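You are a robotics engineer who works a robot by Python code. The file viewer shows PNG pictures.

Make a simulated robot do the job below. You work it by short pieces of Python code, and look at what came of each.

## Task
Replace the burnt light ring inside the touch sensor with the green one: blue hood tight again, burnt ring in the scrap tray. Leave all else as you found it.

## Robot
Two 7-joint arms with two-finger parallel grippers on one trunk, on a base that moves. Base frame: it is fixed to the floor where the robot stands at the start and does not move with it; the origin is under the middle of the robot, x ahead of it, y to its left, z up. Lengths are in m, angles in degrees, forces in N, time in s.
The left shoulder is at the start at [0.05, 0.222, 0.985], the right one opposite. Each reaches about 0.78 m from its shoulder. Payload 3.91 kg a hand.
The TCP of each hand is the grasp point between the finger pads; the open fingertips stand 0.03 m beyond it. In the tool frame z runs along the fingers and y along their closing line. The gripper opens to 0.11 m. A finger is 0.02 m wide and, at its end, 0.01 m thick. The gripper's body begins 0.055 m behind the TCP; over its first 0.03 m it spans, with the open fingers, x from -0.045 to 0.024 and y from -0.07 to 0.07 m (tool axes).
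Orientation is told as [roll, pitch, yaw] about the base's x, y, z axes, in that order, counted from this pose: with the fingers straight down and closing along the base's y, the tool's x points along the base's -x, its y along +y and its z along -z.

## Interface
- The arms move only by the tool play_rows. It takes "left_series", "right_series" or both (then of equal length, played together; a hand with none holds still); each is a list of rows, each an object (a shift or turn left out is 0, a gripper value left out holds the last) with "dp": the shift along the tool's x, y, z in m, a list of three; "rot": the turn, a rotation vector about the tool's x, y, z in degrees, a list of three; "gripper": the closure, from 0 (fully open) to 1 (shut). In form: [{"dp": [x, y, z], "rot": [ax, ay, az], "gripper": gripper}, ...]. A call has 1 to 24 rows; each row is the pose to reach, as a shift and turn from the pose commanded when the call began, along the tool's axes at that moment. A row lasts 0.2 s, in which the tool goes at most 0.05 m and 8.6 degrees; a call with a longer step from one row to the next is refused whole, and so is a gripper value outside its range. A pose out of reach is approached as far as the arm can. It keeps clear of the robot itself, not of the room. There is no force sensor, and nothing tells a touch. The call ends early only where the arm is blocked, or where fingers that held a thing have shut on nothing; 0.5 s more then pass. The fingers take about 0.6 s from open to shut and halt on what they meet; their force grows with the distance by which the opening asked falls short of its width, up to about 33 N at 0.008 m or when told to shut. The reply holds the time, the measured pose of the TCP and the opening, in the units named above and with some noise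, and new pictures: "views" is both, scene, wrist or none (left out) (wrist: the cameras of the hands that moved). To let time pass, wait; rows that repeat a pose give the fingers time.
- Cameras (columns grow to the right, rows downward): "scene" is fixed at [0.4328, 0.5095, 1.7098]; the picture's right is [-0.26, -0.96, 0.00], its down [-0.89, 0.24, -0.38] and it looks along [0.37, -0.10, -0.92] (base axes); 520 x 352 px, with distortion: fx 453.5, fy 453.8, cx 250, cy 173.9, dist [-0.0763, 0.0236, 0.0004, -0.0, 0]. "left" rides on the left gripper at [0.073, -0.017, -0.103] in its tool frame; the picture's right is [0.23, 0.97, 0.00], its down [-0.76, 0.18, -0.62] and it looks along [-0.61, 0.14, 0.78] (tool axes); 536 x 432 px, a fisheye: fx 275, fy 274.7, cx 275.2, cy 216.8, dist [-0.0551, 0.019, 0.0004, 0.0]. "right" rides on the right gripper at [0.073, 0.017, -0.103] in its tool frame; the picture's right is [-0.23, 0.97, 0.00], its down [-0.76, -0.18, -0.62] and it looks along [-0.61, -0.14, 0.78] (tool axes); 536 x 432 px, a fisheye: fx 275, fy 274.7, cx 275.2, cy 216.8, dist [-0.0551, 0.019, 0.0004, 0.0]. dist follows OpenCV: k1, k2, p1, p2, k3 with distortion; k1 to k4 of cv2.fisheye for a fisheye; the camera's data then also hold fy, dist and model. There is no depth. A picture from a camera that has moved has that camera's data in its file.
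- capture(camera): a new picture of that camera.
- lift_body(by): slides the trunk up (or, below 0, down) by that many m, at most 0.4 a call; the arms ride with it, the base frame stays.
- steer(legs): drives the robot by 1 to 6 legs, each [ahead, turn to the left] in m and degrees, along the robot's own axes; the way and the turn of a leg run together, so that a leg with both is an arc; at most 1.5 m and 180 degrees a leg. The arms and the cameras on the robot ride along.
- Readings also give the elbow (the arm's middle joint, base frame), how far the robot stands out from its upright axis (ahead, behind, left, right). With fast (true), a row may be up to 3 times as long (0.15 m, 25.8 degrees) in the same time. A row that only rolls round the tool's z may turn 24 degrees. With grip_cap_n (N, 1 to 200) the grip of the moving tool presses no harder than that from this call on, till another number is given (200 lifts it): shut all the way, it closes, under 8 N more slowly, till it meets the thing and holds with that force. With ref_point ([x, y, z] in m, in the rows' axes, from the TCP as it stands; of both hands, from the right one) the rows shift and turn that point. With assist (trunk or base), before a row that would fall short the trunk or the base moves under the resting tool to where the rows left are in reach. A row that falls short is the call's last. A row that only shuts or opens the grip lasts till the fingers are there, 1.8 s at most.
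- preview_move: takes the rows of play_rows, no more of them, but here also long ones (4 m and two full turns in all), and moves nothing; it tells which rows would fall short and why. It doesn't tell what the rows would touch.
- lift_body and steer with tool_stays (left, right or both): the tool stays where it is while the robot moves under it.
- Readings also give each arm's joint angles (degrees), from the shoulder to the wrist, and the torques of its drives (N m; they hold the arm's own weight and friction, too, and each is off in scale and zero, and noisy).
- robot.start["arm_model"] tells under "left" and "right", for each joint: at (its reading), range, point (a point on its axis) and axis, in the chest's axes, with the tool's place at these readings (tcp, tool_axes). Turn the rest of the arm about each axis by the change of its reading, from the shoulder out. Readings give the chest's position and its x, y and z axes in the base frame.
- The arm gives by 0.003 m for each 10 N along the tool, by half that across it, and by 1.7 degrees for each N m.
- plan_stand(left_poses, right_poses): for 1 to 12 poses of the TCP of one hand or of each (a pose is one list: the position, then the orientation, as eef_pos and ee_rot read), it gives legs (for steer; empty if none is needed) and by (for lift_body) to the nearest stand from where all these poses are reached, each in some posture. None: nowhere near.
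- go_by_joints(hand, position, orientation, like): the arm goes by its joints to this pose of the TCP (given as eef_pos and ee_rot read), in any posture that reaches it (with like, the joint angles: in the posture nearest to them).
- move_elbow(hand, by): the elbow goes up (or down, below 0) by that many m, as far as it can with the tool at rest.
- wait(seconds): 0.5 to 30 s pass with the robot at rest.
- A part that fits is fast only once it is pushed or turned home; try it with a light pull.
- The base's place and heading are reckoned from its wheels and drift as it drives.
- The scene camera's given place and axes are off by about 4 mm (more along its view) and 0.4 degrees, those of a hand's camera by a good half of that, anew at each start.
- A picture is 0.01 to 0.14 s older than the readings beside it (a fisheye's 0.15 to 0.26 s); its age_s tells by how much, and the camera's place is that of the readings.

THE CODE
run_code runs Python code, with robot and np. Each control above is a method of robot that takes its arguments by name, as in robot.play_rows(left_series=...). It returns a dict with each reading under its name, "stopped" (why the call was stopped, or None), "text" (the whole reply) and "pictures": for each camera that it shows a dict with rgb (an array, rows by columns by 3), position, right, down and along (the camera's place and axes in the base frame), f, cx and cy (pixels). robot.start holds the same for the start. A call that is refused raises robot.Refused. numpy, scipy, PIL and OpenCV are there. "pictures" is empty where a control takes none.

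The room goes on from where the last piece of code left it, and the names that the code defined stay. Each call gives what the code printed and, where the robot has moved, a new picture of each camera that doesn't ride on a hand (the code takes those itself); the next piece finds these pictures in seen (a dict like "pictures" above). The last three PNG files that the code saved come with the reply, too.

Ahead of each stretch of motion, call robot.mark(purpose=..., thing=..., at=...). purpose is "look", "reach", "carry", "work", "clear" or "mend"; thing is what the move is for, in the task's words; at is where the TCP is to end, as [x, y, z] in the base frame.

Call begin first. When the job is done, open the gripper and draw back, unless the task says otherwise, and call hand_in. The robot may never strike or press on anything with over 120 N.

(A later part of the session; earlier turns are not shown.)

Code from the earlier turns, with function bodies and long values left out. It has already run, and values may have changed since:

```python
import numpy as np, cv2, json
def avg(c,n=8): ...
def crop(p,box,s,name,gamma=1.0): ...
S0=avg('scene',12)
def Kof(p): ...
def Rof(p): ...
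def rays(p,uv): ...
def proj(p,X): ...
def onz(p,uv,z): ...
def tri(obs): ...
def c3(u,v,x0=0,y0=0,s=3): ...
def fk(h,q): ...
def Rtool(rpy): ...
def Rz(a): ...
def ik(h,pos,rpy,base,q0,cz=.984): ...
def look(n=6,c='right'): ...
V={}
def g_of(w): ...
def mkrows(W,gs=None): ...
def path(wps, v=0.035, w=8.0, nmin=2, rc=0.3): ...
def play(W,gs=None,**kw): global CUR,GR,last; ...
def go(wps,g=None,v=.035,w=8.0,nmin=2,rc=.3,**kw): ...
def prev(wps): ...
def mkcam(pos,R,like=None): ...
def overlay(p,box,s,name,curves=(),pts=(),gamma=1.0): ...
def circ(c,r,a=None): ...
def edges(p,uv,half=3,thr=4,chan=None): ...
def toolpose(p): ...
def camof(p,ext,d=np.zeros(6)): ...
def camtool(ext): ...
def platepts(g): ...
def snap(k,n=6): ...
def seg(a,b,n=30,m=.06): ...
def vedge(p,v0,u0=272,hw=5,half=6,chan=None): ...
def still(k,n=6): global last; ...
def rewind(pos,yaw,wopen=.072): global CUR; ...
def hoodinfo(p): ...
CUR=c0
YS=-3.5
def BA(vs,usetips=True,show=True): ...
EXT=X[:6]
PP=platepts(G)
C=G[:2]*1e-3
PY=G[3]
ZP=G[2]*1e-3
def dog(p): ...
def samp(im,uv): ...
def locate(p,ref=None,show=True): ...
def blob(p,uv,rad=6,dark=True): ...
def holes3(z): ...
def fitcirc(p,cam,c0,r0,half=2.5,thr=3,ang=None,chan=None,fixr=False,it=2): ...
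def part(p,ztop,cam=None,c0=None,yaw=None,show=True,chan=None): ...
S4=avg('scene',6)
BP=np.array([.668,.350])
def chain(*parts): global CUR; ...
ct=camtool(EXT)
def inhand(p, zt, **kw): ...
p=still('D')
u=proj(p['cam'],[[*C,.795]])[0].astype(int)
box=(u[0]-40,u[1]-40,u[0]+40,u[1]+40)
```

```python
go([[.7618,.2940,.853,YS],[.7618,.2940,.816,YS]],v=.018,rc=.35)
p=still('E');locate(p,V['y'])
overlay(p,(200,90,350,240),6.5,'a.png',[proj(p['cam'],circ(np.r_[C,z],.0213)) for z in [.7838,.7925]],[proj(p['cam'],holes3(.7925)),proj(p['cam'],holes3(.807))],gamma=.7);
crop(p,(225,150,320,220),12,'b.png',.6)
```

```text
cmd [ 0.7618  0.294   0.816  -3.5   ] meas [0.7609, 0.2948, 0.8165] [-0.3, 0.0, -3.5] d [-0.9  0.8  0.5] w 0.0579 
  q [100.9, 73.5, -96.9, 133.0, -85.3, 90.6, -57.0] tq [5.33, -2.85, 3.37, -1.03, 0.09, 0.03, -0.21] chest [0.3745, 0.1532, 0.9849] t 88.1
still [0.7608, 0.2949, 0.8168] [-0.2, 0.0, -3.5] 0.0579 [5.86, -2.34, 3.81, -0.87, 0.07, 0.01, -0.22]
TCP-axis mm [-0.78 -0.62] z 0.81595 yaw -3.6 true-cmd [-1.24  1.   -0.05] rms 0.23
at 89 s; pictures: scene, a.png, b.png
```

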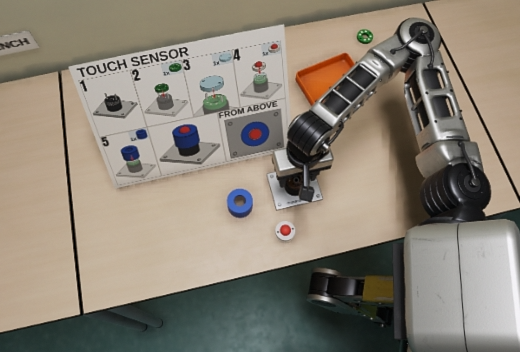

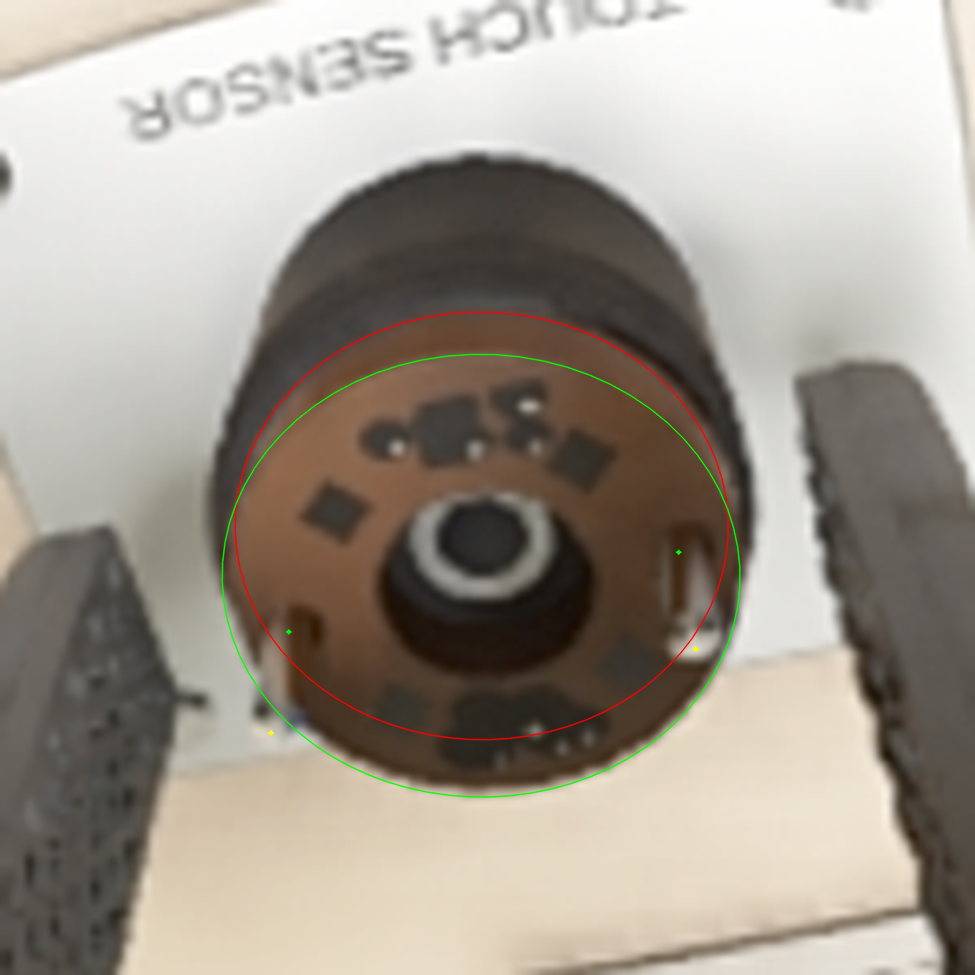

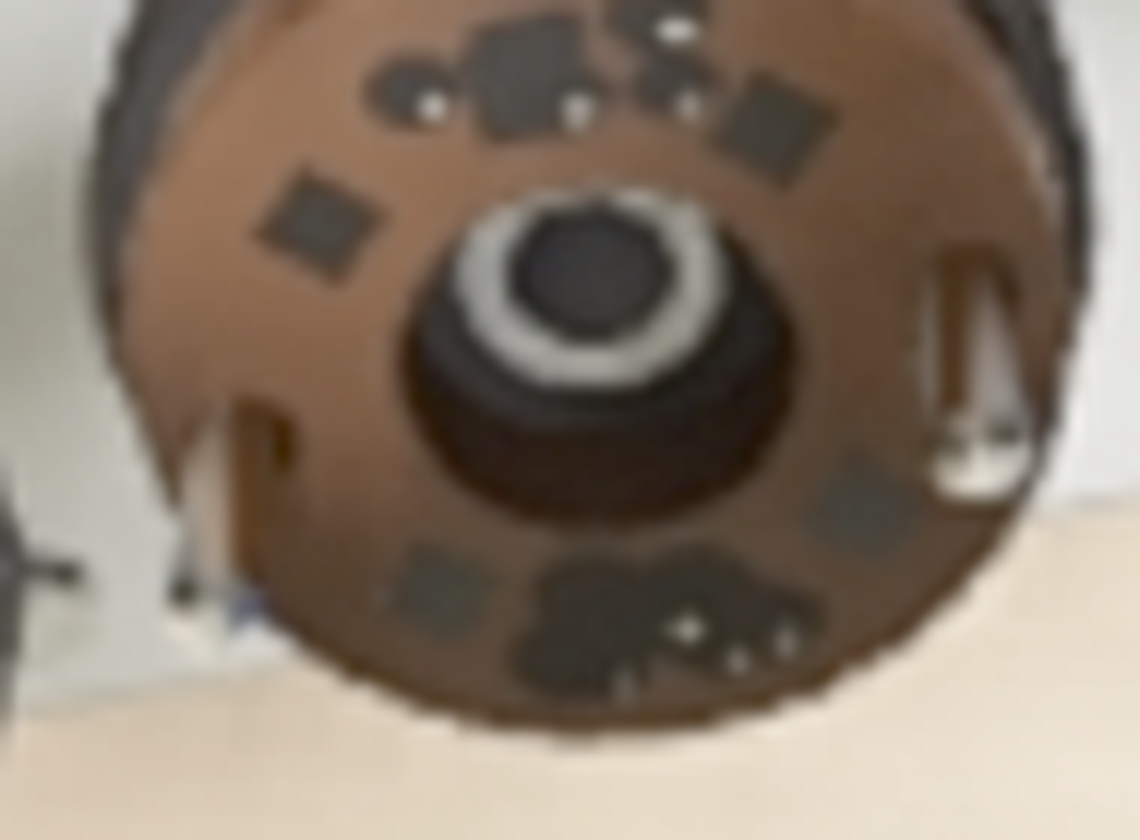

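```python
w=[.7625,.2946,.816,YS]
play([w,w],[g_of(.050),1.0])
p=still('F');locate(p,V['y'])
crop(p,(200,90,350,240),6.5,'a.png',.7)
# scene frame -> reckoned frame
ZT=.7385
plS=onz(S0,[c3(u,v,255,150,12) for u,v in [(140,285),(685,165),(815,590),(258,718)]],ZP);cS=plS.mean(0)
e=(plS[0]-plS[1]+plS[3]-plS[2]);yS=np.degrees(np.arctan2(e[1],e[0]))-90;print(cS,yS,np.linalg.norm(plS-np.roll(plS,1,0),axis=1))
def s2r(Xs): return (np.array(Xs)-cS)@Rz(PY-yS).T+np.r_[C,ZP]
TR=s2r(onz(S0,[c3(888,226),c3(1038,157),c3(1104,252),c3(946,326)],ZT+.025));print('tray',TR,TR.mean(0))
RG=s2r(onz(S0,[c3(312,407,345,18,20),c3(500,298,345,18,20)],ZT+.008));print('ring',RG,RG.mean(0),np.degrees(np.arctan2(*(RG[0]-RG[1])[1::-1]))-90)
print('card',s2r(onz(S0,[c3(876,447)],ZT)),s2r(onz(S0,[c3(852,73)],1.01)))
```

```text
cmd [ 0.7625  0.2946  0.816  -3.5   ] meas [0.761, 0.2942, 0.8157] [-0.2, 0.0, -3.5] d [-1.5 -0.4 -0.3] w 0.042 
  q [100.8, 73.5, -96.9, 132.8, -85.3, 90.6, -57.2] tq [5.04, -2.41, 3.49, -0.39, 0.06, 0.06, -0.19] chest [0.3745, 0.1532, 0.9849] t 89.9
still [0.7608, 0.2941, 0.8157] [-0.2, 0.0, -3.5] 0.0418 [5.63, -1.87, 3.16, -1.05, 0.03, 0.06, -0.26]
TCP-axis mm [0.15 0.02] z 0.816 yaw -3.58 true-cmd [-1.01  1.04  0.  ] rms 0.25
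[0.7601 0.3155 0.7453] -1.9820457798109885 [0.0894 0.1089 0.0893 0.1082]
tray [[1.0334 0.2001 0.7635]
 [1.0639 0.0537 0.7635]
 [0.9588 0.0366 0.7635]
 [0.9296 0.1867 0.7635]] [0.9964 0.1193 0.7635]
ring [[ 1.1075 -0.0086  0.7465]
 [ 1.1174 -0.04    0.7465]] [ 1.1124 -0.0243  0.7465] 17.569739855591408
card [[0.8546 0.2693 0.7385]] [[0.9979 0.2609 1.01  ]]
at 90 s; pictures: scene, a.png
```

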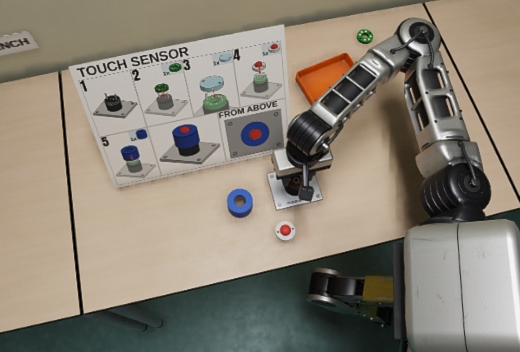

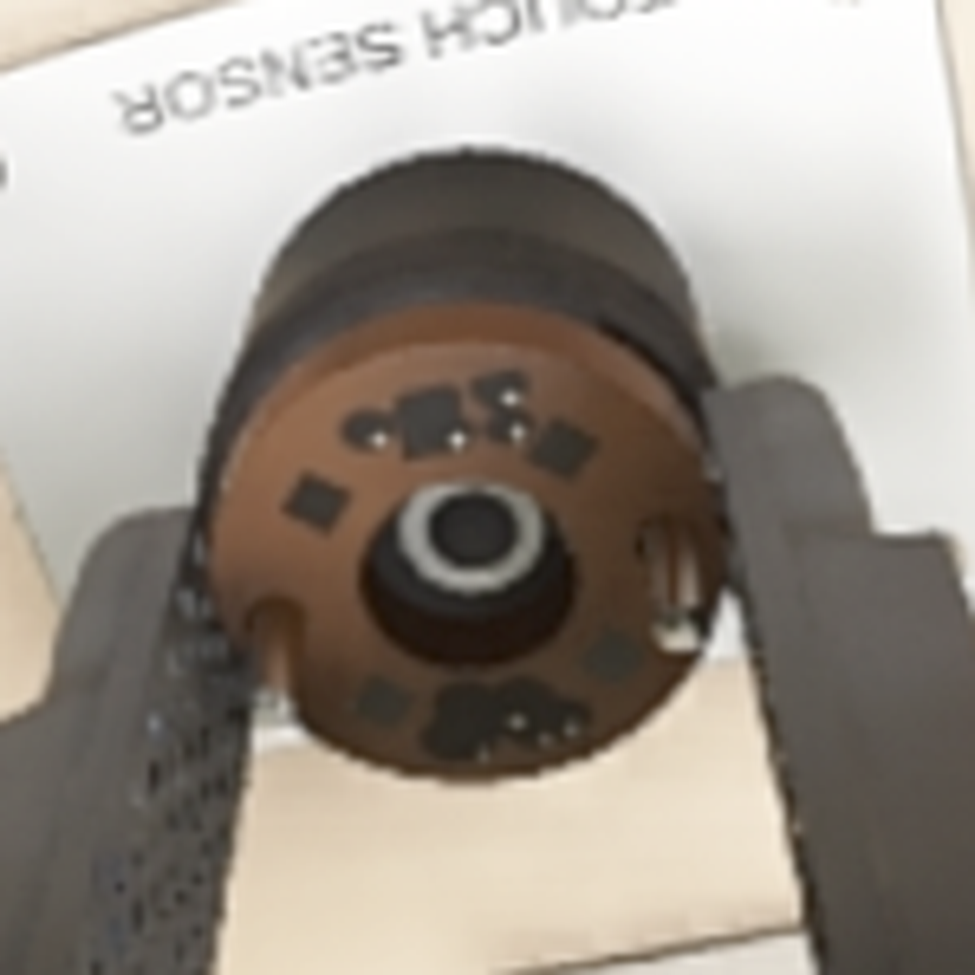

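```python
TP=np.array([.996,.115])
robot.mark(purpose='carry',thing='burnt ring to the scrap tray',at=[*TP,.775])
go([[.7625,.2944,.848,YS]],v=.007)
p=still('G');locate(p,V['y']);m,y,hs,cam=inhand(p,.0244)
print(fitcirc(p,cam,np.r_[C,-.0244],.0088,ang=np.arange(-100,101,5))[:2],C)
overlay(p,(200,70,350,240),6,'a.png',[proj(cam,circ(h[0],h[1])) for h in hs],gamma=.7)
base=(.3745,.1532,60.0);q=np.array(last['right_joint angles'])
for pos,yaw in [([.82,.18,.85],-3),([.9,.14,.84],0),([*TP,.775],5),([1.1124,-.0243,.81],17.6),([1.1124,-.0243,.77],17.6)]:
    q,e,el=ik('right',pos,[0,0,yaw],base,q);print(pos,yaw,q.round(0),round(e,2),el)
for yy in [17.6,10,5]: prev([[.83,.18,.85,-3],[*TP,.83,3],[*TP,.775,3],[*TP,.82,3],[1.1124,-.0243,.81,yy],[1.1124,-.0243,.77,yy]])
```

```text
cmd [ 0.7625  0.2944  0.848  -3.5   ] meas [0.7617, 0.2959, 0.8477] [-0.2, 0.0, -3.5] d [-0.8  1.5 -0.3] w 0.0418 
  q [104.2, 72.7, -93.1, 131.7, -79.8, 95.1, -57.1] tq [5.66, -1.47, 3.64, -1.98, 0.18, 0.21, -0.34] chest [0.3745, 0.1532, 0.9849] t 91.9
still [0.762, 0.2957, 0.8478] [-0.2, 0.0, -3.5] 0.0418 [5.43, -1.87, 3.49, -1.36, 0.07, 0.0, -0.31]
TCP-axis mm [0.19 1.03] z 0.84836 yaw -3.54 true-cmd [-0.98  2.25  0.36] rms 0.35
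holes: mid-axis [-0.06 -0.13] yaw 0.22 span 32.99 r [np.float64(2.39), np.float64(2.45)] px [242.22 184.93 301.94 172.6 ]
(array([ 0.7615,  0.2953, -0.0244]), np.float64(0.008797503384108405)) [0.7613 0.2956]
[0.82, 0.18, 0.85] -3 [106. 103. -90. 137. -81. 103. -82.] 0.0 [ 0.825  -0.1004  0.9713]
[0.9, 0.14, 0.84] 0 [ 104.  109.  -91.  123.  -87.  103. -106.] 0.0 [ 0.8034 -0.124   0.9641]
[np.float64(0.996), np.float64(0.115), 0.775] 5 [ 100.  105. -101.  100.  -93.   89. -130.] 0.0 [ 0.8162 -0.1109  0.9702]
[1.1124, -0.0243, 0.81] 17.6 [  82.  103.  -82.   66.  -90.   90. -172.] 23.47 [ 0.8219 -0.1043  0.9942]
[1.1124, -0.0243, 0.77] 17.6 [  90.  103.  -95.   66.  -90.   85. -172.] 23.1 [ 0.8228 -0.1036  0.9819]
right hand would fall short: row 5, 6 (row 5: joint 7 at its end (1 is at the shoulder); short by 0.022 m and 2.0 degrees; another posture of the arm reaches the last pose; with assist the robot looks for a place from which the rows are in reach)
every row is in reach
every row is in reach
at 92 s; pictures: scene, a.png
```

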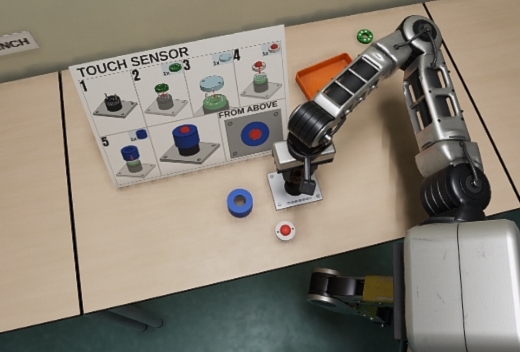

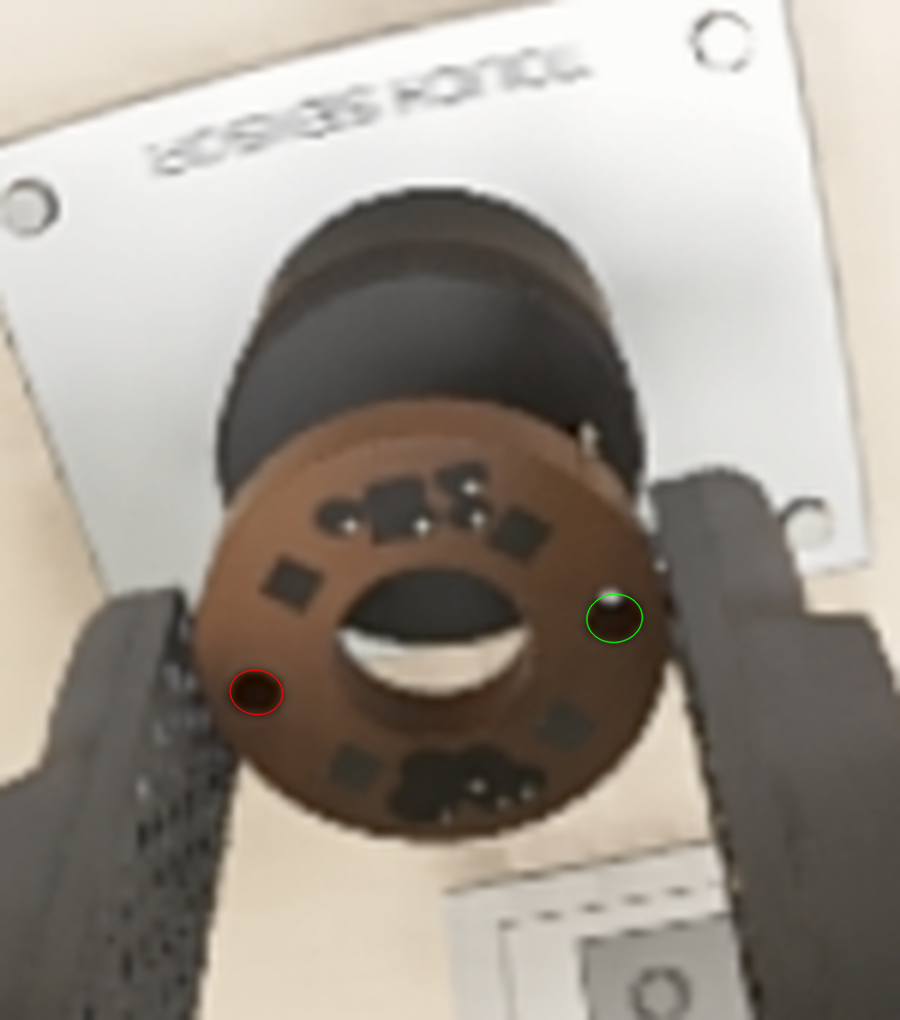

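```python
go([[.83,.175,.85,-3],[.975,.118,.828,0]],v=.035,rc=.45)
p=still('H');c=camof(p,EXT)
overlay(p,(0,0,536,432),2,'a.png',[proj(c,np.vstack([seg(TR[i],TR[(i+1)%4],m=0) for i in range(4)]))],[proj(c,RG)]);
```

```text
cmd [0.975 0.118 0.828 0.   ] meas [0.976, 0.1194, 0.8274] [0.0, 0.0, -0.2] d [ 1.   1.4 -0.6] w 0.0418 
  q [107.1, 106.4, -96.5, 105.4, -92.0, 100.9, -120.7] tq [2.33, -4.58, 3.79, -0.48, 0.0, -0.03, -0.18] chest [0.3746, 0.1532, 0.9852] t 94.8
still [0.9755, 0.1195, 0.8275] [0.0, 0.0, -0.3] 0.0418 [2.36, -5.46, 3.94, -0.31, 0.06, 0.07, -0.24]
at 95 s; pictures: scene, a.png
```

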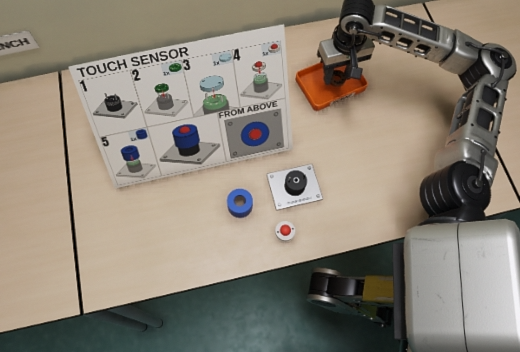

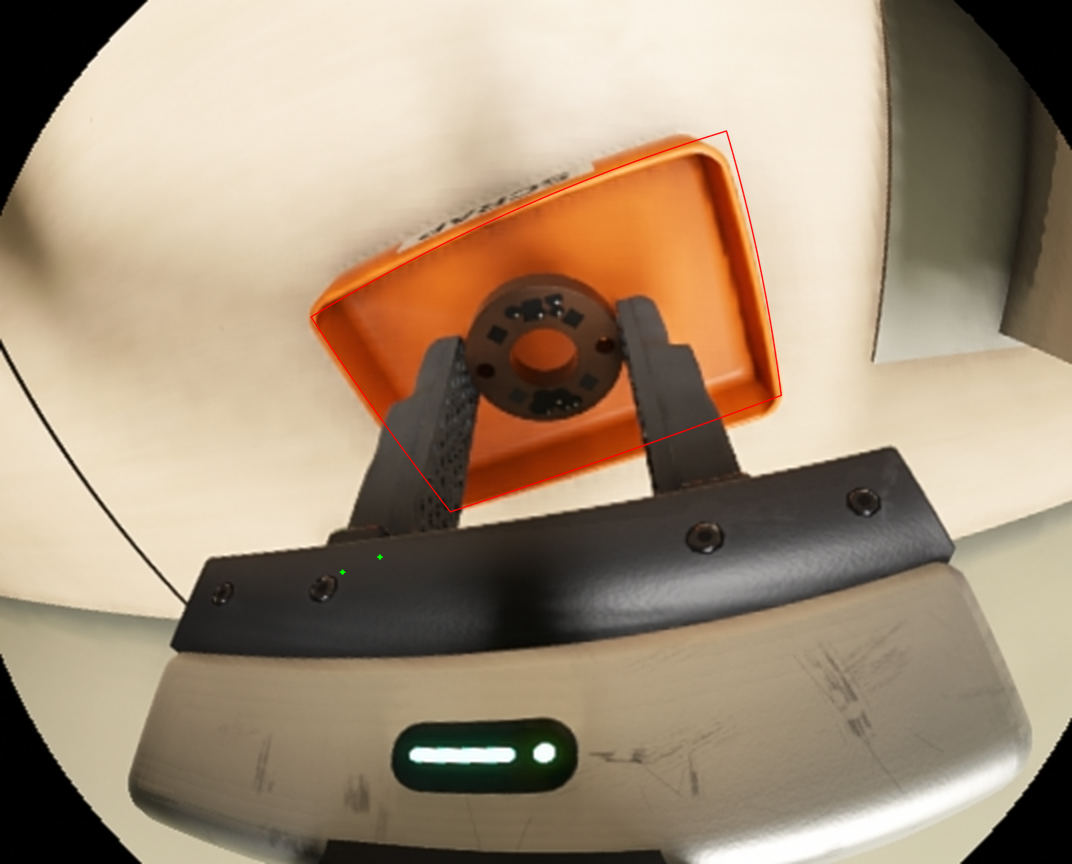

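```python
inhand(p,.0244)
print('back edge',onz(c,[c3(5,597,0,0,2),c3(170,616,0,0,2),c3(965,536,0,0,2)],ZT), s2r(onz(S0,[c3(1272,10),c3(1060,45),c3(870,79)],ZT)))
S5=avg('scene',8);crop(S5,(255,150,335,220),12,'c.png',.7)
play(chain(([[*TP,.815,2],[*TP,.781,3]],dict(v=.02,rc=.45)),([[*TP,.7738,3]],dict(v=.004))))
robot.mark(purpose='clear',thing='burnt ring in the scrap tray',at=[*TP,.82])
play([CUR,CUR],[g_of(.046),g_of(.06)])
p=snap('I');inhand(p,.0244);crop(p,(0,0,536,432),2,'b.png')
robot.mark(purpose='reach',thing='green light ring',at=[1.112,-.025,.771])
go([[*TP,.825,3],[1.085,-.010,.815,5]],v=.03,rc=.35,g=g_of(.066))
p=still('J');c=camof(p,EXT)
overlay(p,(0,0,536,432),2,'a.png',[],[proj(c,RG)]);
```

```text
holes: mid-axis [-0.08 -0.05] yaw 0.36 span 32.98 r [np.float64(2.42), np.float64(2.47)] px [242.38 184.94 302.08 172.48]
back edge [[ 1.1551 -0.6961  0.7385]
 [ 1.1738 -0.2756  0.7385]
 [ 1.2145  0.3752  0.7385]] [[ 1.1778 -0.2342  0.7385]
 [ 1.1926 -0.0246  0.7385]
 [ 1.2037  0.1558  0.7385]]
cmd [0.996  0.115  0.7738 3.    ] meas [0.9946, 0.1156, 0.7757] [-0.1, -0.1, 2.8] d [-1.4  0.6  1.9] w 0.0419 
  q [102.2, 105.3, -102.8, 100.6, -93.6, 89.6, -127.1] tq [1.68, -4.22, 3.79, -0.49, 0.12, 0.02, -0.21] chest [0.3744, 0.1531, 0.9852] t 96.8
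cmd [0.996  0.115  0.7738 3.    ] meas [0.996, 0.116, 0.7743] [0.0, 0.1, 2.8] d [0.  1.  0.5] w 0.06 
  q [102.0, 105.2, -102.8, 100.3, -93.2, 89.5, -127.3] tq [2.2, -4.24, 3.96, -0.27, 0.13, 0.02, -0.27] chest [0.3745, 0.1532, 0.9851] t 97.5
holes: mid-axis [0.41 0.88] yaw 0.38 span 33.14 r [np.float64(2.45), np.float64(2.55)] px [244.12 185.36 304.09 172.89]
cmd [ 1.085 -0.01   0.815  5.   ] meas [1.082, -0.0093, 0.8169] [0.0, 0.0, 5.2] d [-3.   0.7  1.9] w 0.0661 
  q [105.8, 105.5, -94.8, 70.5, -97.5, 98.4, -160.6] tq [1.21, -6.51, 3.63, -0.5, -0.06, -0.01, -0.25] chest [0.3745, 0.1531, 0.9845] t 99.7
still [1.0821, -0.0089, 0.8168] [-0.1, -0.1, 5.2] 0.0661 [1.52, -5.37, 4.08, -0.23, 0.14, 0.06, -0.21]
at 100 s; pictures: scene, c.png, b.png, a.png
```

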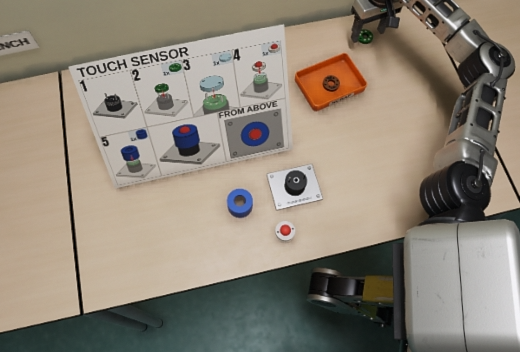

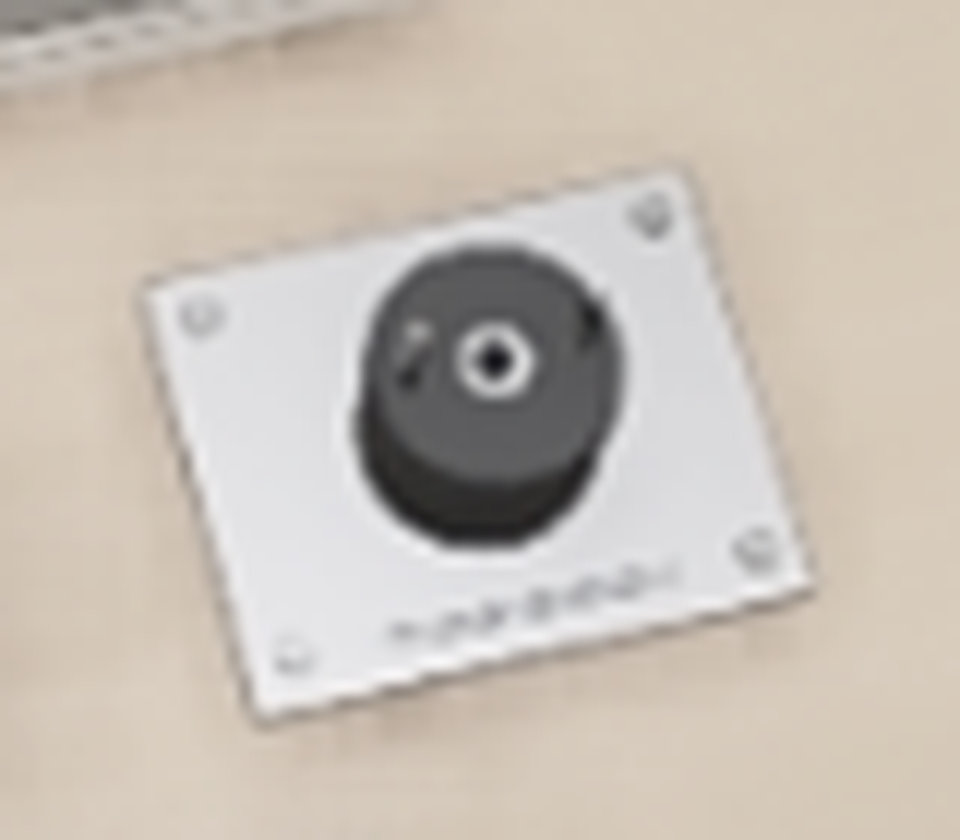

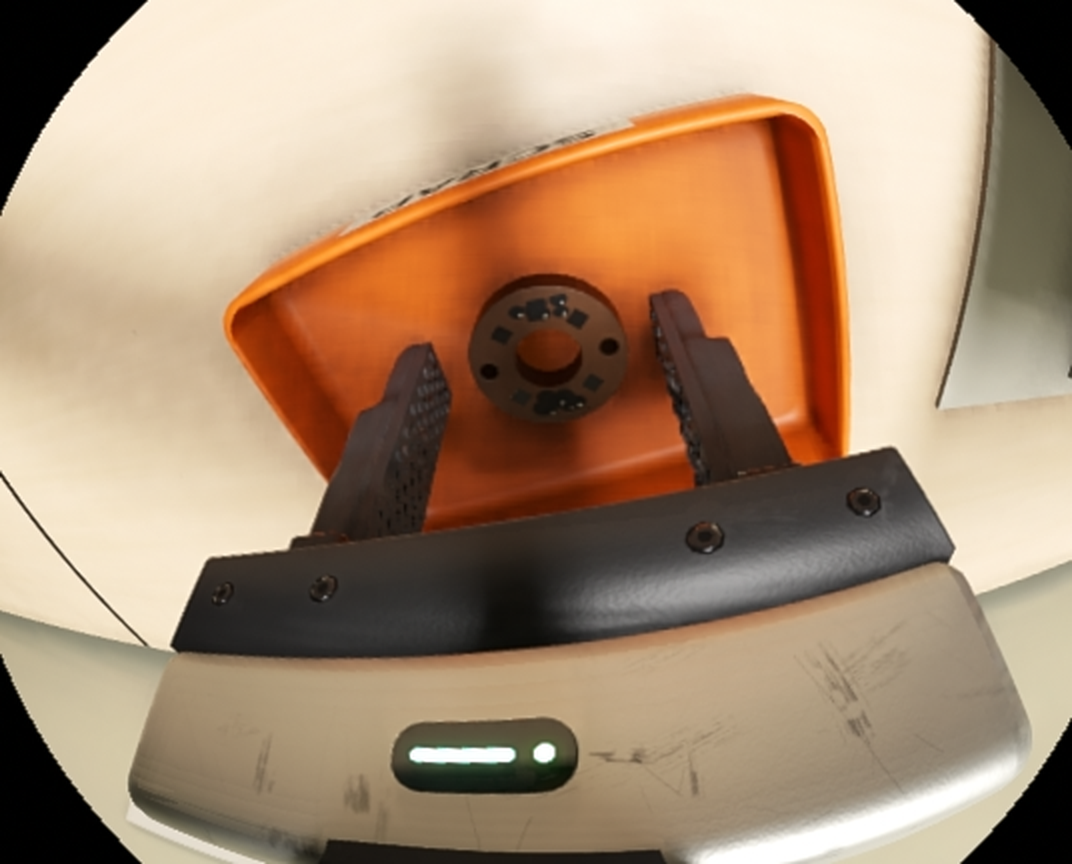

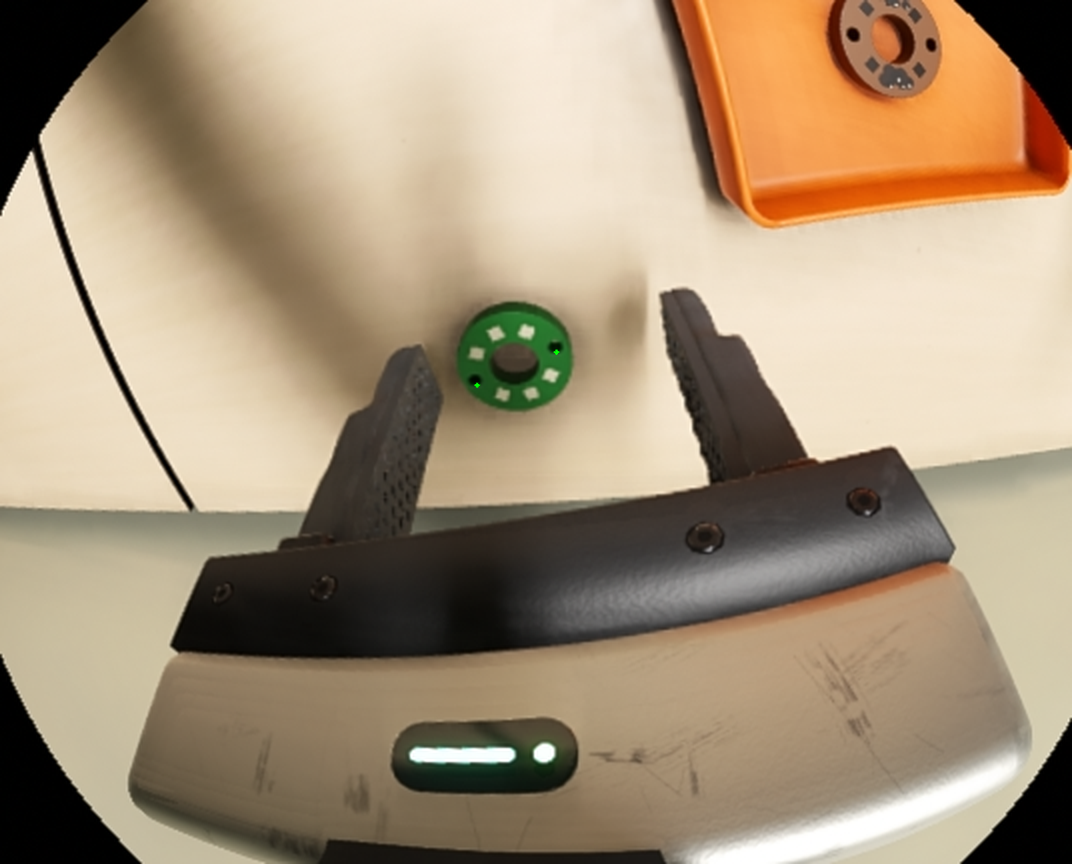

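```python
for z in [.7455,.7465,.7475]:
    q=onz(c,[c3(475,381,0,0,2),c3(556,347,0,0,2)],z); y0=np.degrees(np.arctan2(*(q[1]-q[0])[1::-1]))-90
    m,y,hs=part(p,z,cam=c,c0=q.mean(0),yaw=y0); oc=fitcirc(p,c,m,.0212,ang=np.arange(-75,56,4)); print(z,m,oc[:2])
pH=V['H'];camH=inhand(pH,.0244)[3];print('burnt outer',fitcirc(pH,camH,np.r_[C,-.0244],.0212,ang=np.arange(-60,51,4))[:2])
print('back edge',onz(c,[c3(250,513,0,0,2),c3(550,503,0,0,2),c3(1000,458,0,0,2)],ZT))
overlay(p,(220,140,295,215),12,'a.png',[proj(c,circ(h[0],h[1])) for h in hs+[oc]]);
```

```text
holes: mid-axis [ 349.48 -320.32] yaw 16.93 span 33.3 r [np.float64(2.36), np.float64(2.4)] px [236.96 189.58 277.21 173.09]
0.7455 [ 1.1108 -0.0247  0.7455] (array([ 1.1113, -0.0247,  0.7455]), np.float64(0.021187960769367742))
holes: mid-axis [ 348.89 -320.15] yaw 16.9 span 33.1 r [np.float64(2.35), np.float64(2.39)] px [236.95 189.56 277.21 173.1 ]
0.7465 [ 1.1102 -0.0245  0.7465] (array([ 1.1106, -0.0245,  0.7465]), np.float64(0.021147152009011544))
holes: mid-axis [ 348.29 -319.99] yaw 16.9 span 32.91 r [np.float64(2.33), np.float64(2.37)] px [236.95 189.56 277.21 173.1 ]
0.7475 [ 1.1096 -0.0244  0.7475] (array([ 1.11  , -0.0244,  0.7475]), np.float64(0.021044150084440758))
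holes: mid-axis [-0.08 -0.05] yaw 0.36 span 32.98 r [np.float64(2.42), np.float64(2.47)] px [242.38 184.94 302.08 172.48]
burnt outer (array([ 0.7614,  0.2954, -0.0244]), np.float64(0.021089497553415958))
back edge [[ 1.1835 -0.1888  0.7385]
 [ 1.1921 -0.0228  0.7385]
 [ 1.207   0.248   0.7385]]
at 100 s; pictures: a.png
```

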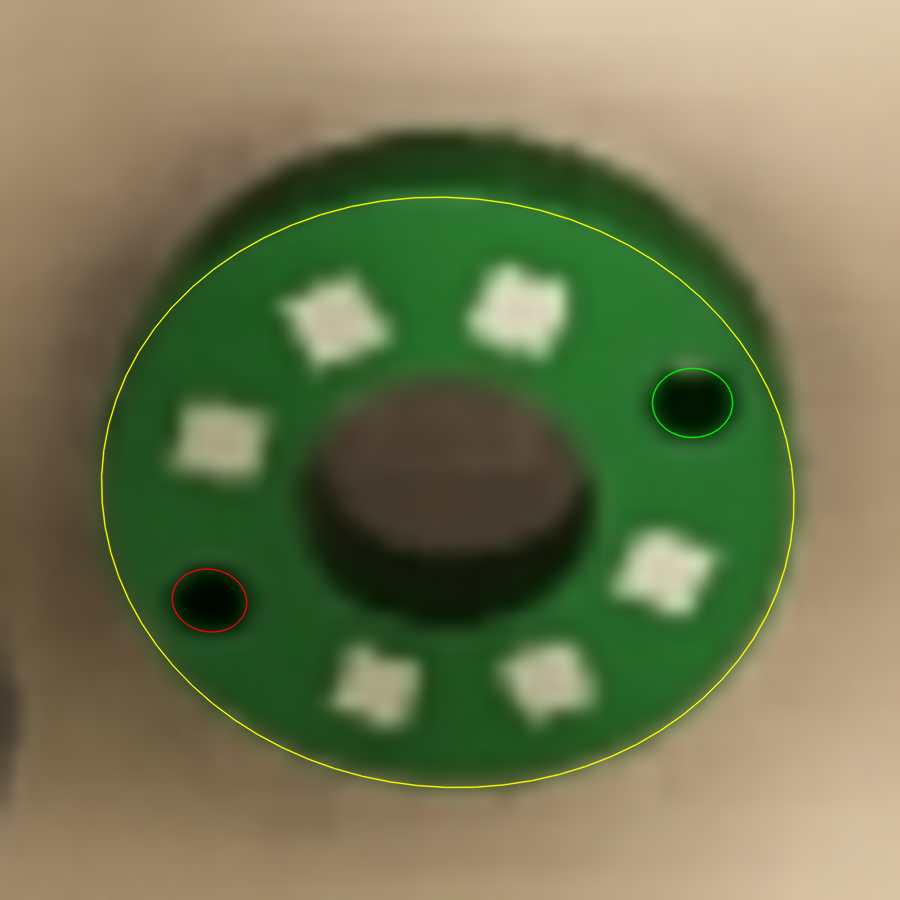

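```python
off=p['tp'][0]-CUR[:3];print(off)
GP=np.array([1.1100,-.0245,.7714])-off*[.7,1,.5]
go([[GP[0],GP[1],.80,5.5],[*GP,5.5]],v=.014,rc=.45,g=g_of(.058))
p=still('K')
def ringfit(p,yaw,c0=None,zt=.0244):
    R=Rtool([0,0,0]); cam=mkcam(np.r_[C,0]+R@ct['position'],R@Rof(ct))
    if c0 is None:
        f=p['f32'];mk=((f[...,1]>1.5*f[...,0])&(f[...,1]>1.5*f[...,2])&(f[...,1]>35));mk[:100]=0;mk[260:]=0
        yy,xx=np.nonzero(mk);q=onz(cam,np.c_[xx,yy],-zt);c0=np.array([np.percentile(q[:,0],99.7)-.0208,(np.percentile(q[:,1],.5)+np.percentile(q[:,1],99.5))/2])
    for i in range(2):
        m,y,hs=part(p,-zt,cam=cam,c0=c0,yaw=yaw,show=i==1);c0=m;yaw=y
    oc=fitcirc(p,cam,m,.0211,ang=np.arange(-60,51,4));print('outer',((oc[0][:2]-C)*1e3).round(2),round(oc[1]*1e3,2))
    overlay(p,(200,110,350,240),6.5,'a.png',[proj(cam,circ(h[0],h[1])) for h in hs+[oc]],gamma=.8)
    return m,y,hs,cam
ringfit(p,11.4);
```

```text
[-0.0019  0.0013  0.0007]
cmd [ 1.1113 -0.0258  0.771   5.5   ] meas [1.1103, -0.025, 0.7727] [-0.1, 0.1, 5.5] d [-1.   0.8  1.7] w 0.0584 
  q [102.4, 100.7, -102.8, 57.9, -91.6, 88.4, -168.0] tq [1.7, -5.82, 3.02, -0.97, 0.11, -0.09, -0.19] chest [0.3745, 0.1532, 0.9845] t 101.8
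still [1.1103, -0.0249, 0.7727] [-0.1, 0.1, 5.5] 0.0584 [1.96, -4.6, 3.12, -0.73, -0.03, 0.09, -0.31]
holes: mid-axis [-1.55 -0.07] yaw 11.66 span 32.32 r [np.float64(2.34), np.float64(2.44)] px [244.4  187.23 299.19 165.22]
outer [-1.08 -0.17] 20.52
at 102 s; pictures: scene, a.png
```

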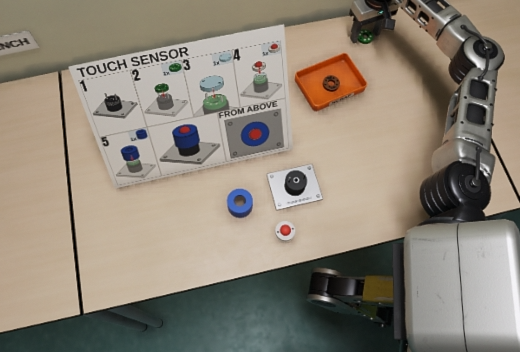

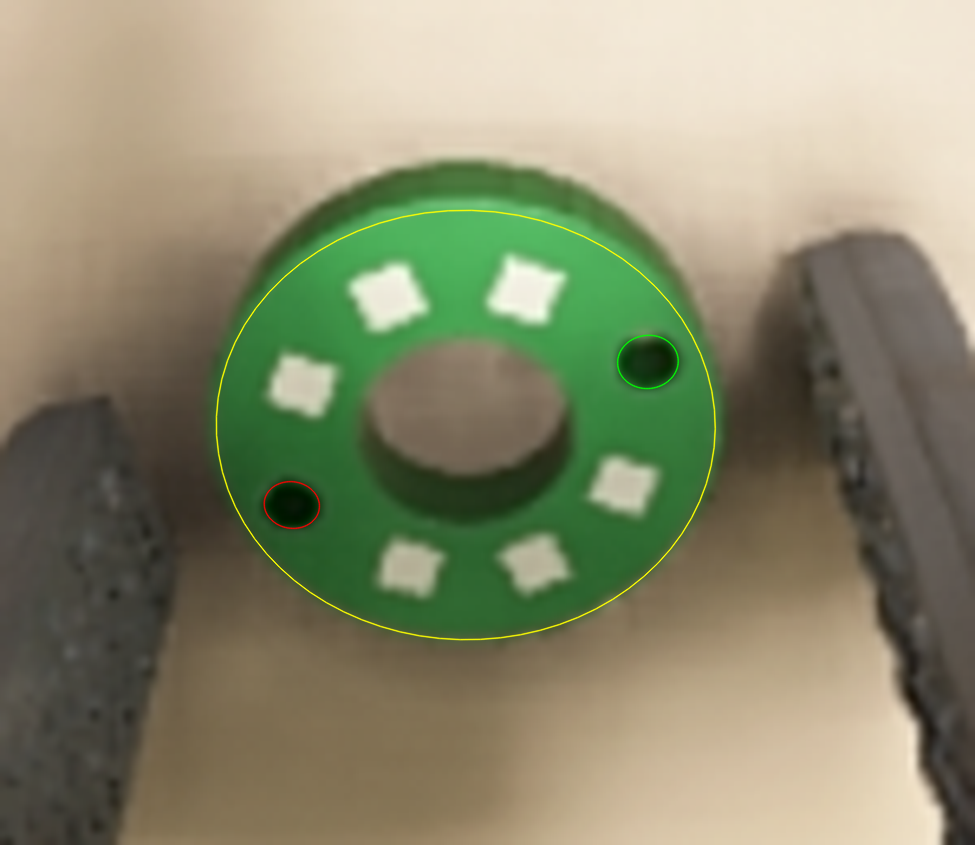

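```python
w=CUR+[0,0,-.0023,0]
play([w,w],[g_of(.052),1.0])
p=still('L');m,y,hs,cam=ringfit(p,11.6)
```

```text
cmd [ 1.1113 -0.0258  0.7687  5.5   ] meas [1.1113, -0.0253, 0.7705] [-0.1, 0.1, 5.5] d [-0.   0.5  1.8] w 0.0421 
  q [102.2, 100.8, -103.3, 58.0, -91.2, 87.8, -168.0] tq [1.92, -4.7, 3.68, -0.59, 0.09, 0.1, -0.25] chest [0.3745, 0.1532, 0.9845] t 103.5
still [1.1113, -0.0253, 0.7705] [-0.1, 0.1, 5.5] 0.042 [1.49, -4.91, 3.11, -0.79, 0.07, 0.12, -0.24]
holes: mid-axis [ 0.45 -0.24] yaw 11.64 span 33.27 r [np.float64(2.49), np.float64(2.47)] px [244.39 190.55 300.41 168.23]
outer [ 0.13 -0.1 ] 21.83
at 104 s; pictures: scene, a.png
```

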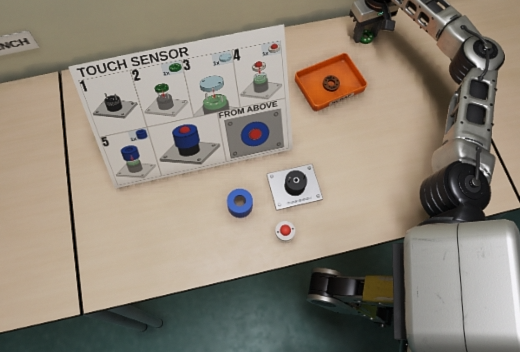

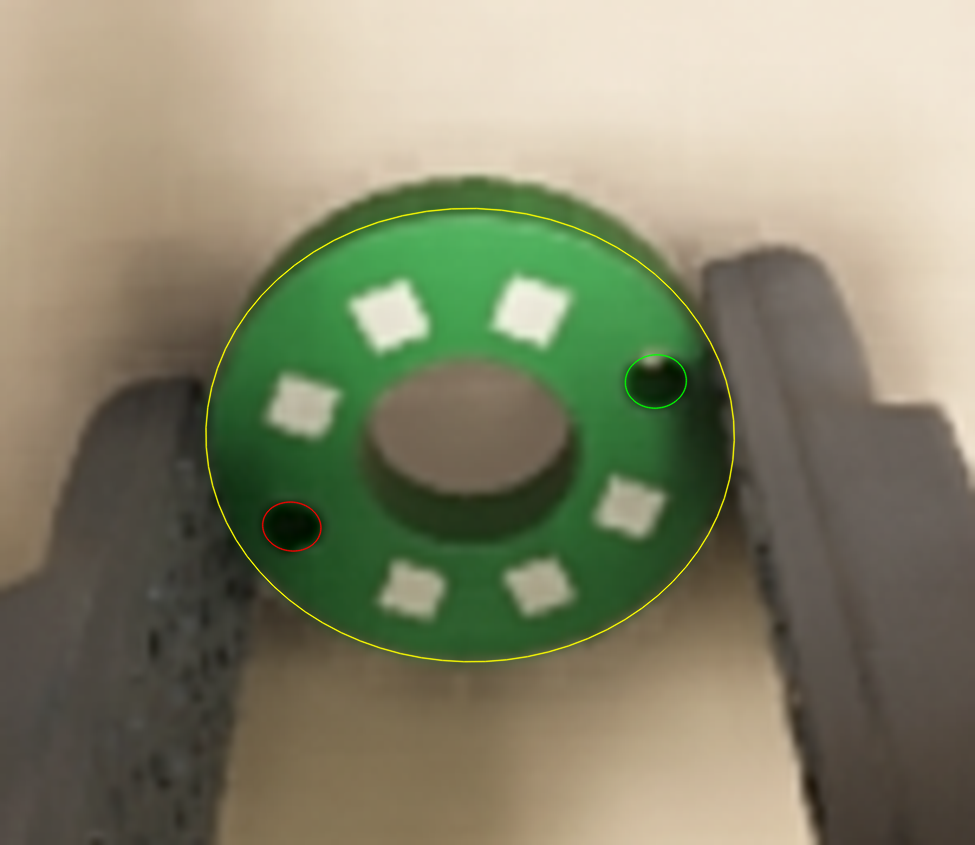

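```python
robot.mark(purpose='carry',thing='green ring onto the pins of the sensor',at=[.7625,.2946,.815])
YG=-14.9
go([[1.1113,-.0258,.825,4],[.835,.17,.862,-10],[.7625,.2943,.862,YG],[.7625,.2943,.846,YG]],v=.032,rc=.4)
p=still('M');locate(p,V['y']);locate(p,V['x']);m,y,hs,cam=ringfit(p,11.6)
overlay(p,(180,55,380,255),5,'b.png',[proj(p['cam'],circ(np.r_[C,.7838],.0245))],[proj(p['cam'],list(PP.values()))]);
```

```text
cmd [  0.7625   0.2943   0.846  -14.9   ] meas [0.7624, 0.2953, 0.847] [-0.2, 0.1, -15.0] d [-0.1  1.   1. ] w 0.042 
  q [95.4, 72.8, -84.0, 131.8, -81.2, 97.4, -45.4] tq [5.57, 0.03, 3.86, -1.1, 0.0, 0.01, -0.31] chest [0.3745, 0.1531, 0.985] t 108.1
still [0.7624, 0.2955, 0.8469] [-0.2, 0.1, -15.0] 0.042 [4.75, -1.61, 3.3, -1.19, 0.09, 0.05, -0.28]
TCP-axis mm [-0.11  0.71] z 0.84614 yaw -14.93 true-cmd [-1.27  2.03  0.14] rms 0.36
TCP-axis mm [-0.15  0.67] z 0.84618 yaw -14.96 true-cmd [-1.31  1.99  0.18] rms 0.29
holes: mid-axis [ 0.55 -0.31] yaw 11.62 span 33.34 r [np.float64(2.55), np.float64(2.51)] px [244.25 190.74 300.37 168.4 ]
outer [ 0.04 -0.24] 21.63
at 109 s; pictures: scene, a.png, b.png
```

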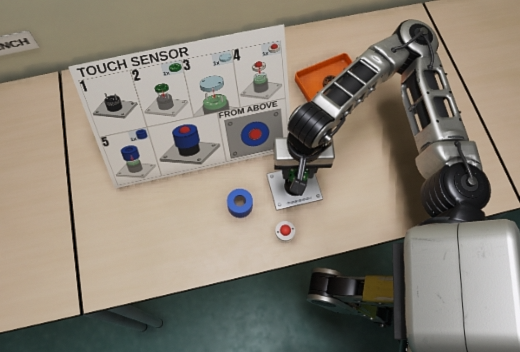

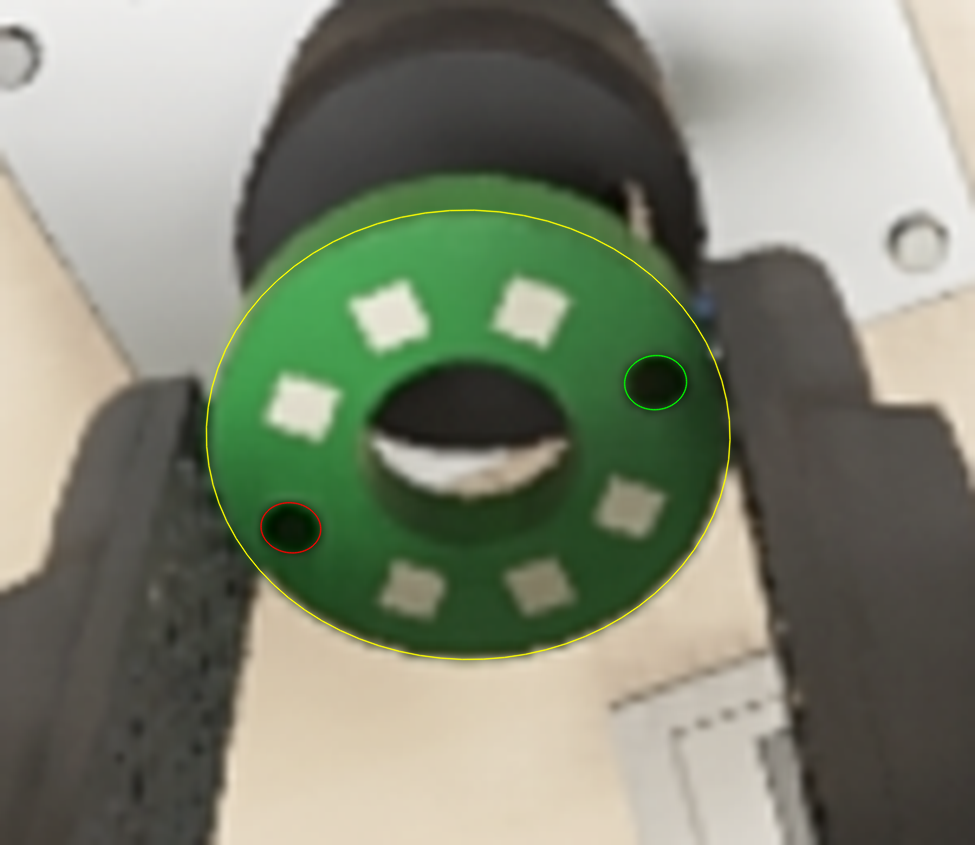

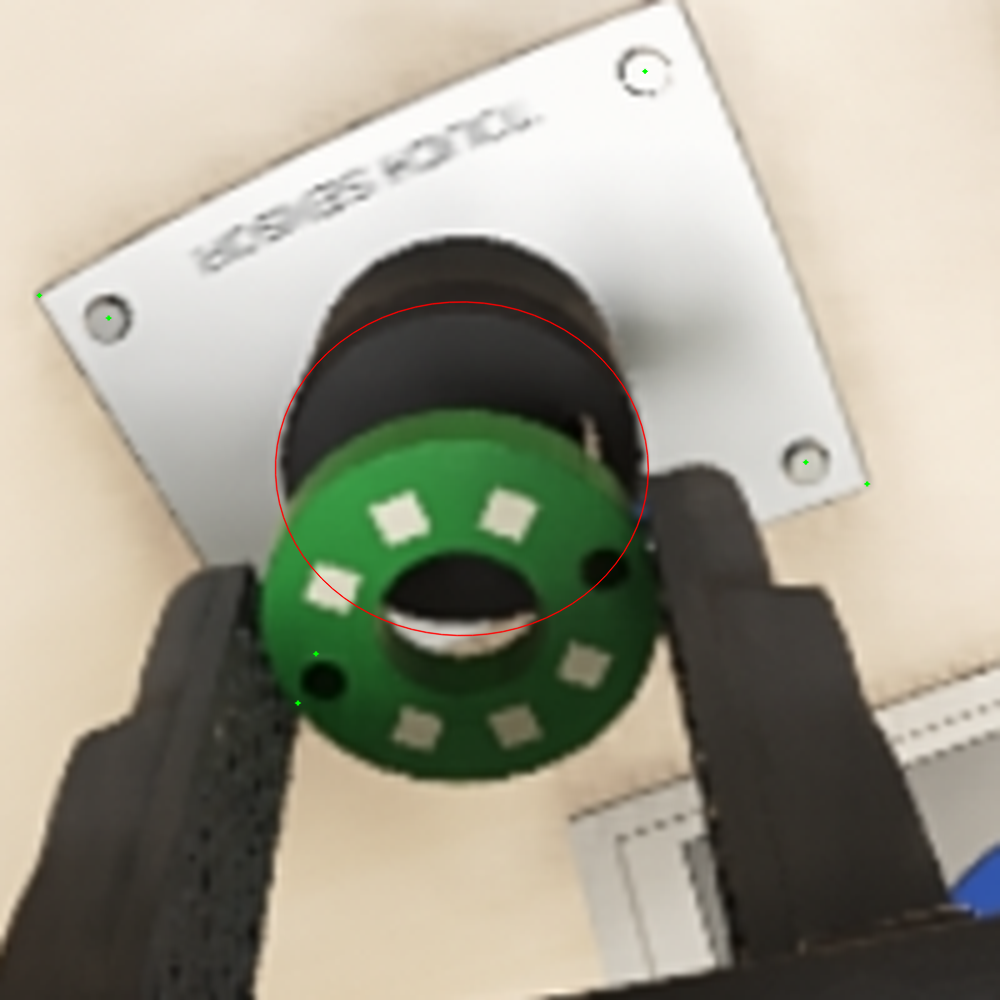

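```python
def leds(p,cam,m,y,zt):
    out=[];l=p['f32'][...,0];yy,xx=np.mgrid[:432,:536]
    for a in [-45,0,45,135,180,225]:
        uv=proj(cam,[np.r_[m[:2],-zt]+Rz(y+a)@[.0145,0,0]])[0]
        for i in range(4):
            rr=np.hypot(xx-uv[0],yy-uv[1]);hi=np.median(l[rr<2.5]);lo=np.median(l[(rr>7)&(rr<8)])
            w=np.clip(((l-lo)/(hi-lo)-.25)/.5,0,1)*(rr<7.3);uv=np.array([(w*xx).sum(),(w*yy).sum()])/w.sum()
        out.append(uv)
    return np.array(out)
for k in 'KLM':
    m,y,hs,cam=ringfit(V[k],11.6);u=leds(V[k],cam,m,y,.0244);q=(onz(cam,u,-.0244)[:,:2]-C)*1e3;d=q-q.mean(0)
    print(k,q.mean(0).round(2),np.linalg.norm(d,axis=1).round(2),np.linalg.norm(d,axis=1).mean().round(3),np.degrees(np.arctan2(d[:,1],d[:,0])).round(1))
for k in 'GHIKLM':
    pp=V[k];cc=np.r_[C+({'K':[-.0015,0],'I':[.0004,.0009]}.get(k,[.0002,0])),-.0244]
    a=fitcirc(pp,cam,cc,.0212,ang=np.arange(0,361,3),half=1.8);b=fitcirc(pp,cam,cc,.0089,ang=np.arange(0,361,4),half=1.8)
    print(k,'outer',((a[0][:2]-C)*1e3).round(2),round(a[1]*1e3,2),'inner',((b[0][:2]-C)*1e3).round(2),round(b[1]*1e3,2),'v',[vedge(pp,v0,hw=3,half=2.5) for v0 in (136.5,142.5,164.5,185.5,192,209.5)])
```

```text
holes: mid-axis [-1.55 -0.07] yaw 11.65 span 32.32 r [np.float64(2.34), np.float64(2.44)] px [244.39 187.23 299.19 165.22]
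outer [-1.1  -0.18] 20.54
K [-1.47 -0.08] [14.06 14.01 14.01 14.02 14.01 13.95] 14.01 [ -33.5   11.7   56.6  146.8 -168.4 -123.5]
holes: mid-axis [ 0.45 -0.24] yaw 11.64 span 33.27 r [np.float64(2.49), np.float64(2.47)] px [244.39 190.55 300.41 168.23]
outer [ 0.13 -0.1 ] 21.83
L [ 0.61 -0.3 ] [14.39 14.37 14.33 14.41 14.39 14.3 ] 14.366 [ -33.3   11.4   56.6  146.6 -168.4 -123.4]
holes: mid-axis [ 0.55 -0.31] yaw 11.62 span 33.34 r [np.float64(2.55), np.float64(2.51)] px [244.25 190.74 300.37 168.4 ]
outer [ 0.04 -0.24] 21.63
M [ 0.64 -0.31] [14.33 14.38 14.35 14.36 14.38 14.32] 14.355 [ -33.4   11.6   56.7  146.6 -168.3 -123.3]
G outer [-0.24 -0.12] 21.23 inner [-0.08 -0.17] 8.97 v [np.float64(136.16), np.float64(142.27), np.float64(164.06), np.float64(184.56), np.float64(194.33), np.float64(210.3)]
H outer [-0.2  -0.19] 21.29 inner [ 0.06 -0.19] 9.04 v [np.float64(136.26), np.float64(142.33), np.float64(164.13), np.float64(184.7), None, np.float64(210.39)]
I outer [0.44 0.93] 21.51 inner [0.33 0.89] 9.08 v [np.float64(136.49), np.float64(142.46), np.float64(164.16), np.float64(184.87), np.float64(192.91), np.float64(207.75)]
K outer [-1.6  -0.03] 20.99 inner [-1.66 -0.01] 8.83 v [np.float64(134.23), np.float64(140.1), np.float64(162.1), None, np.float64(190.11), np.float64(207.74)]
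L outer [ 0.44 -0.17] 21.51 inner [ 0.43 -0.2 ] 9.03 v [np.float64(136.67), np.float64(142.54), np.float64(164.61), np.float64(185.33), np.float64(193.19), np.float64(211.16)]
M outer [ 0.27 -0.21] 21.45 inner [ 0.52 -0.23] 9.04 v [np.float64(136.49), np.float64(142.63), np.float64(164.84), np.float64(185.41), np.float64(193.5), np.float64(210.81)]
at 109 s; pictures: a.png
```

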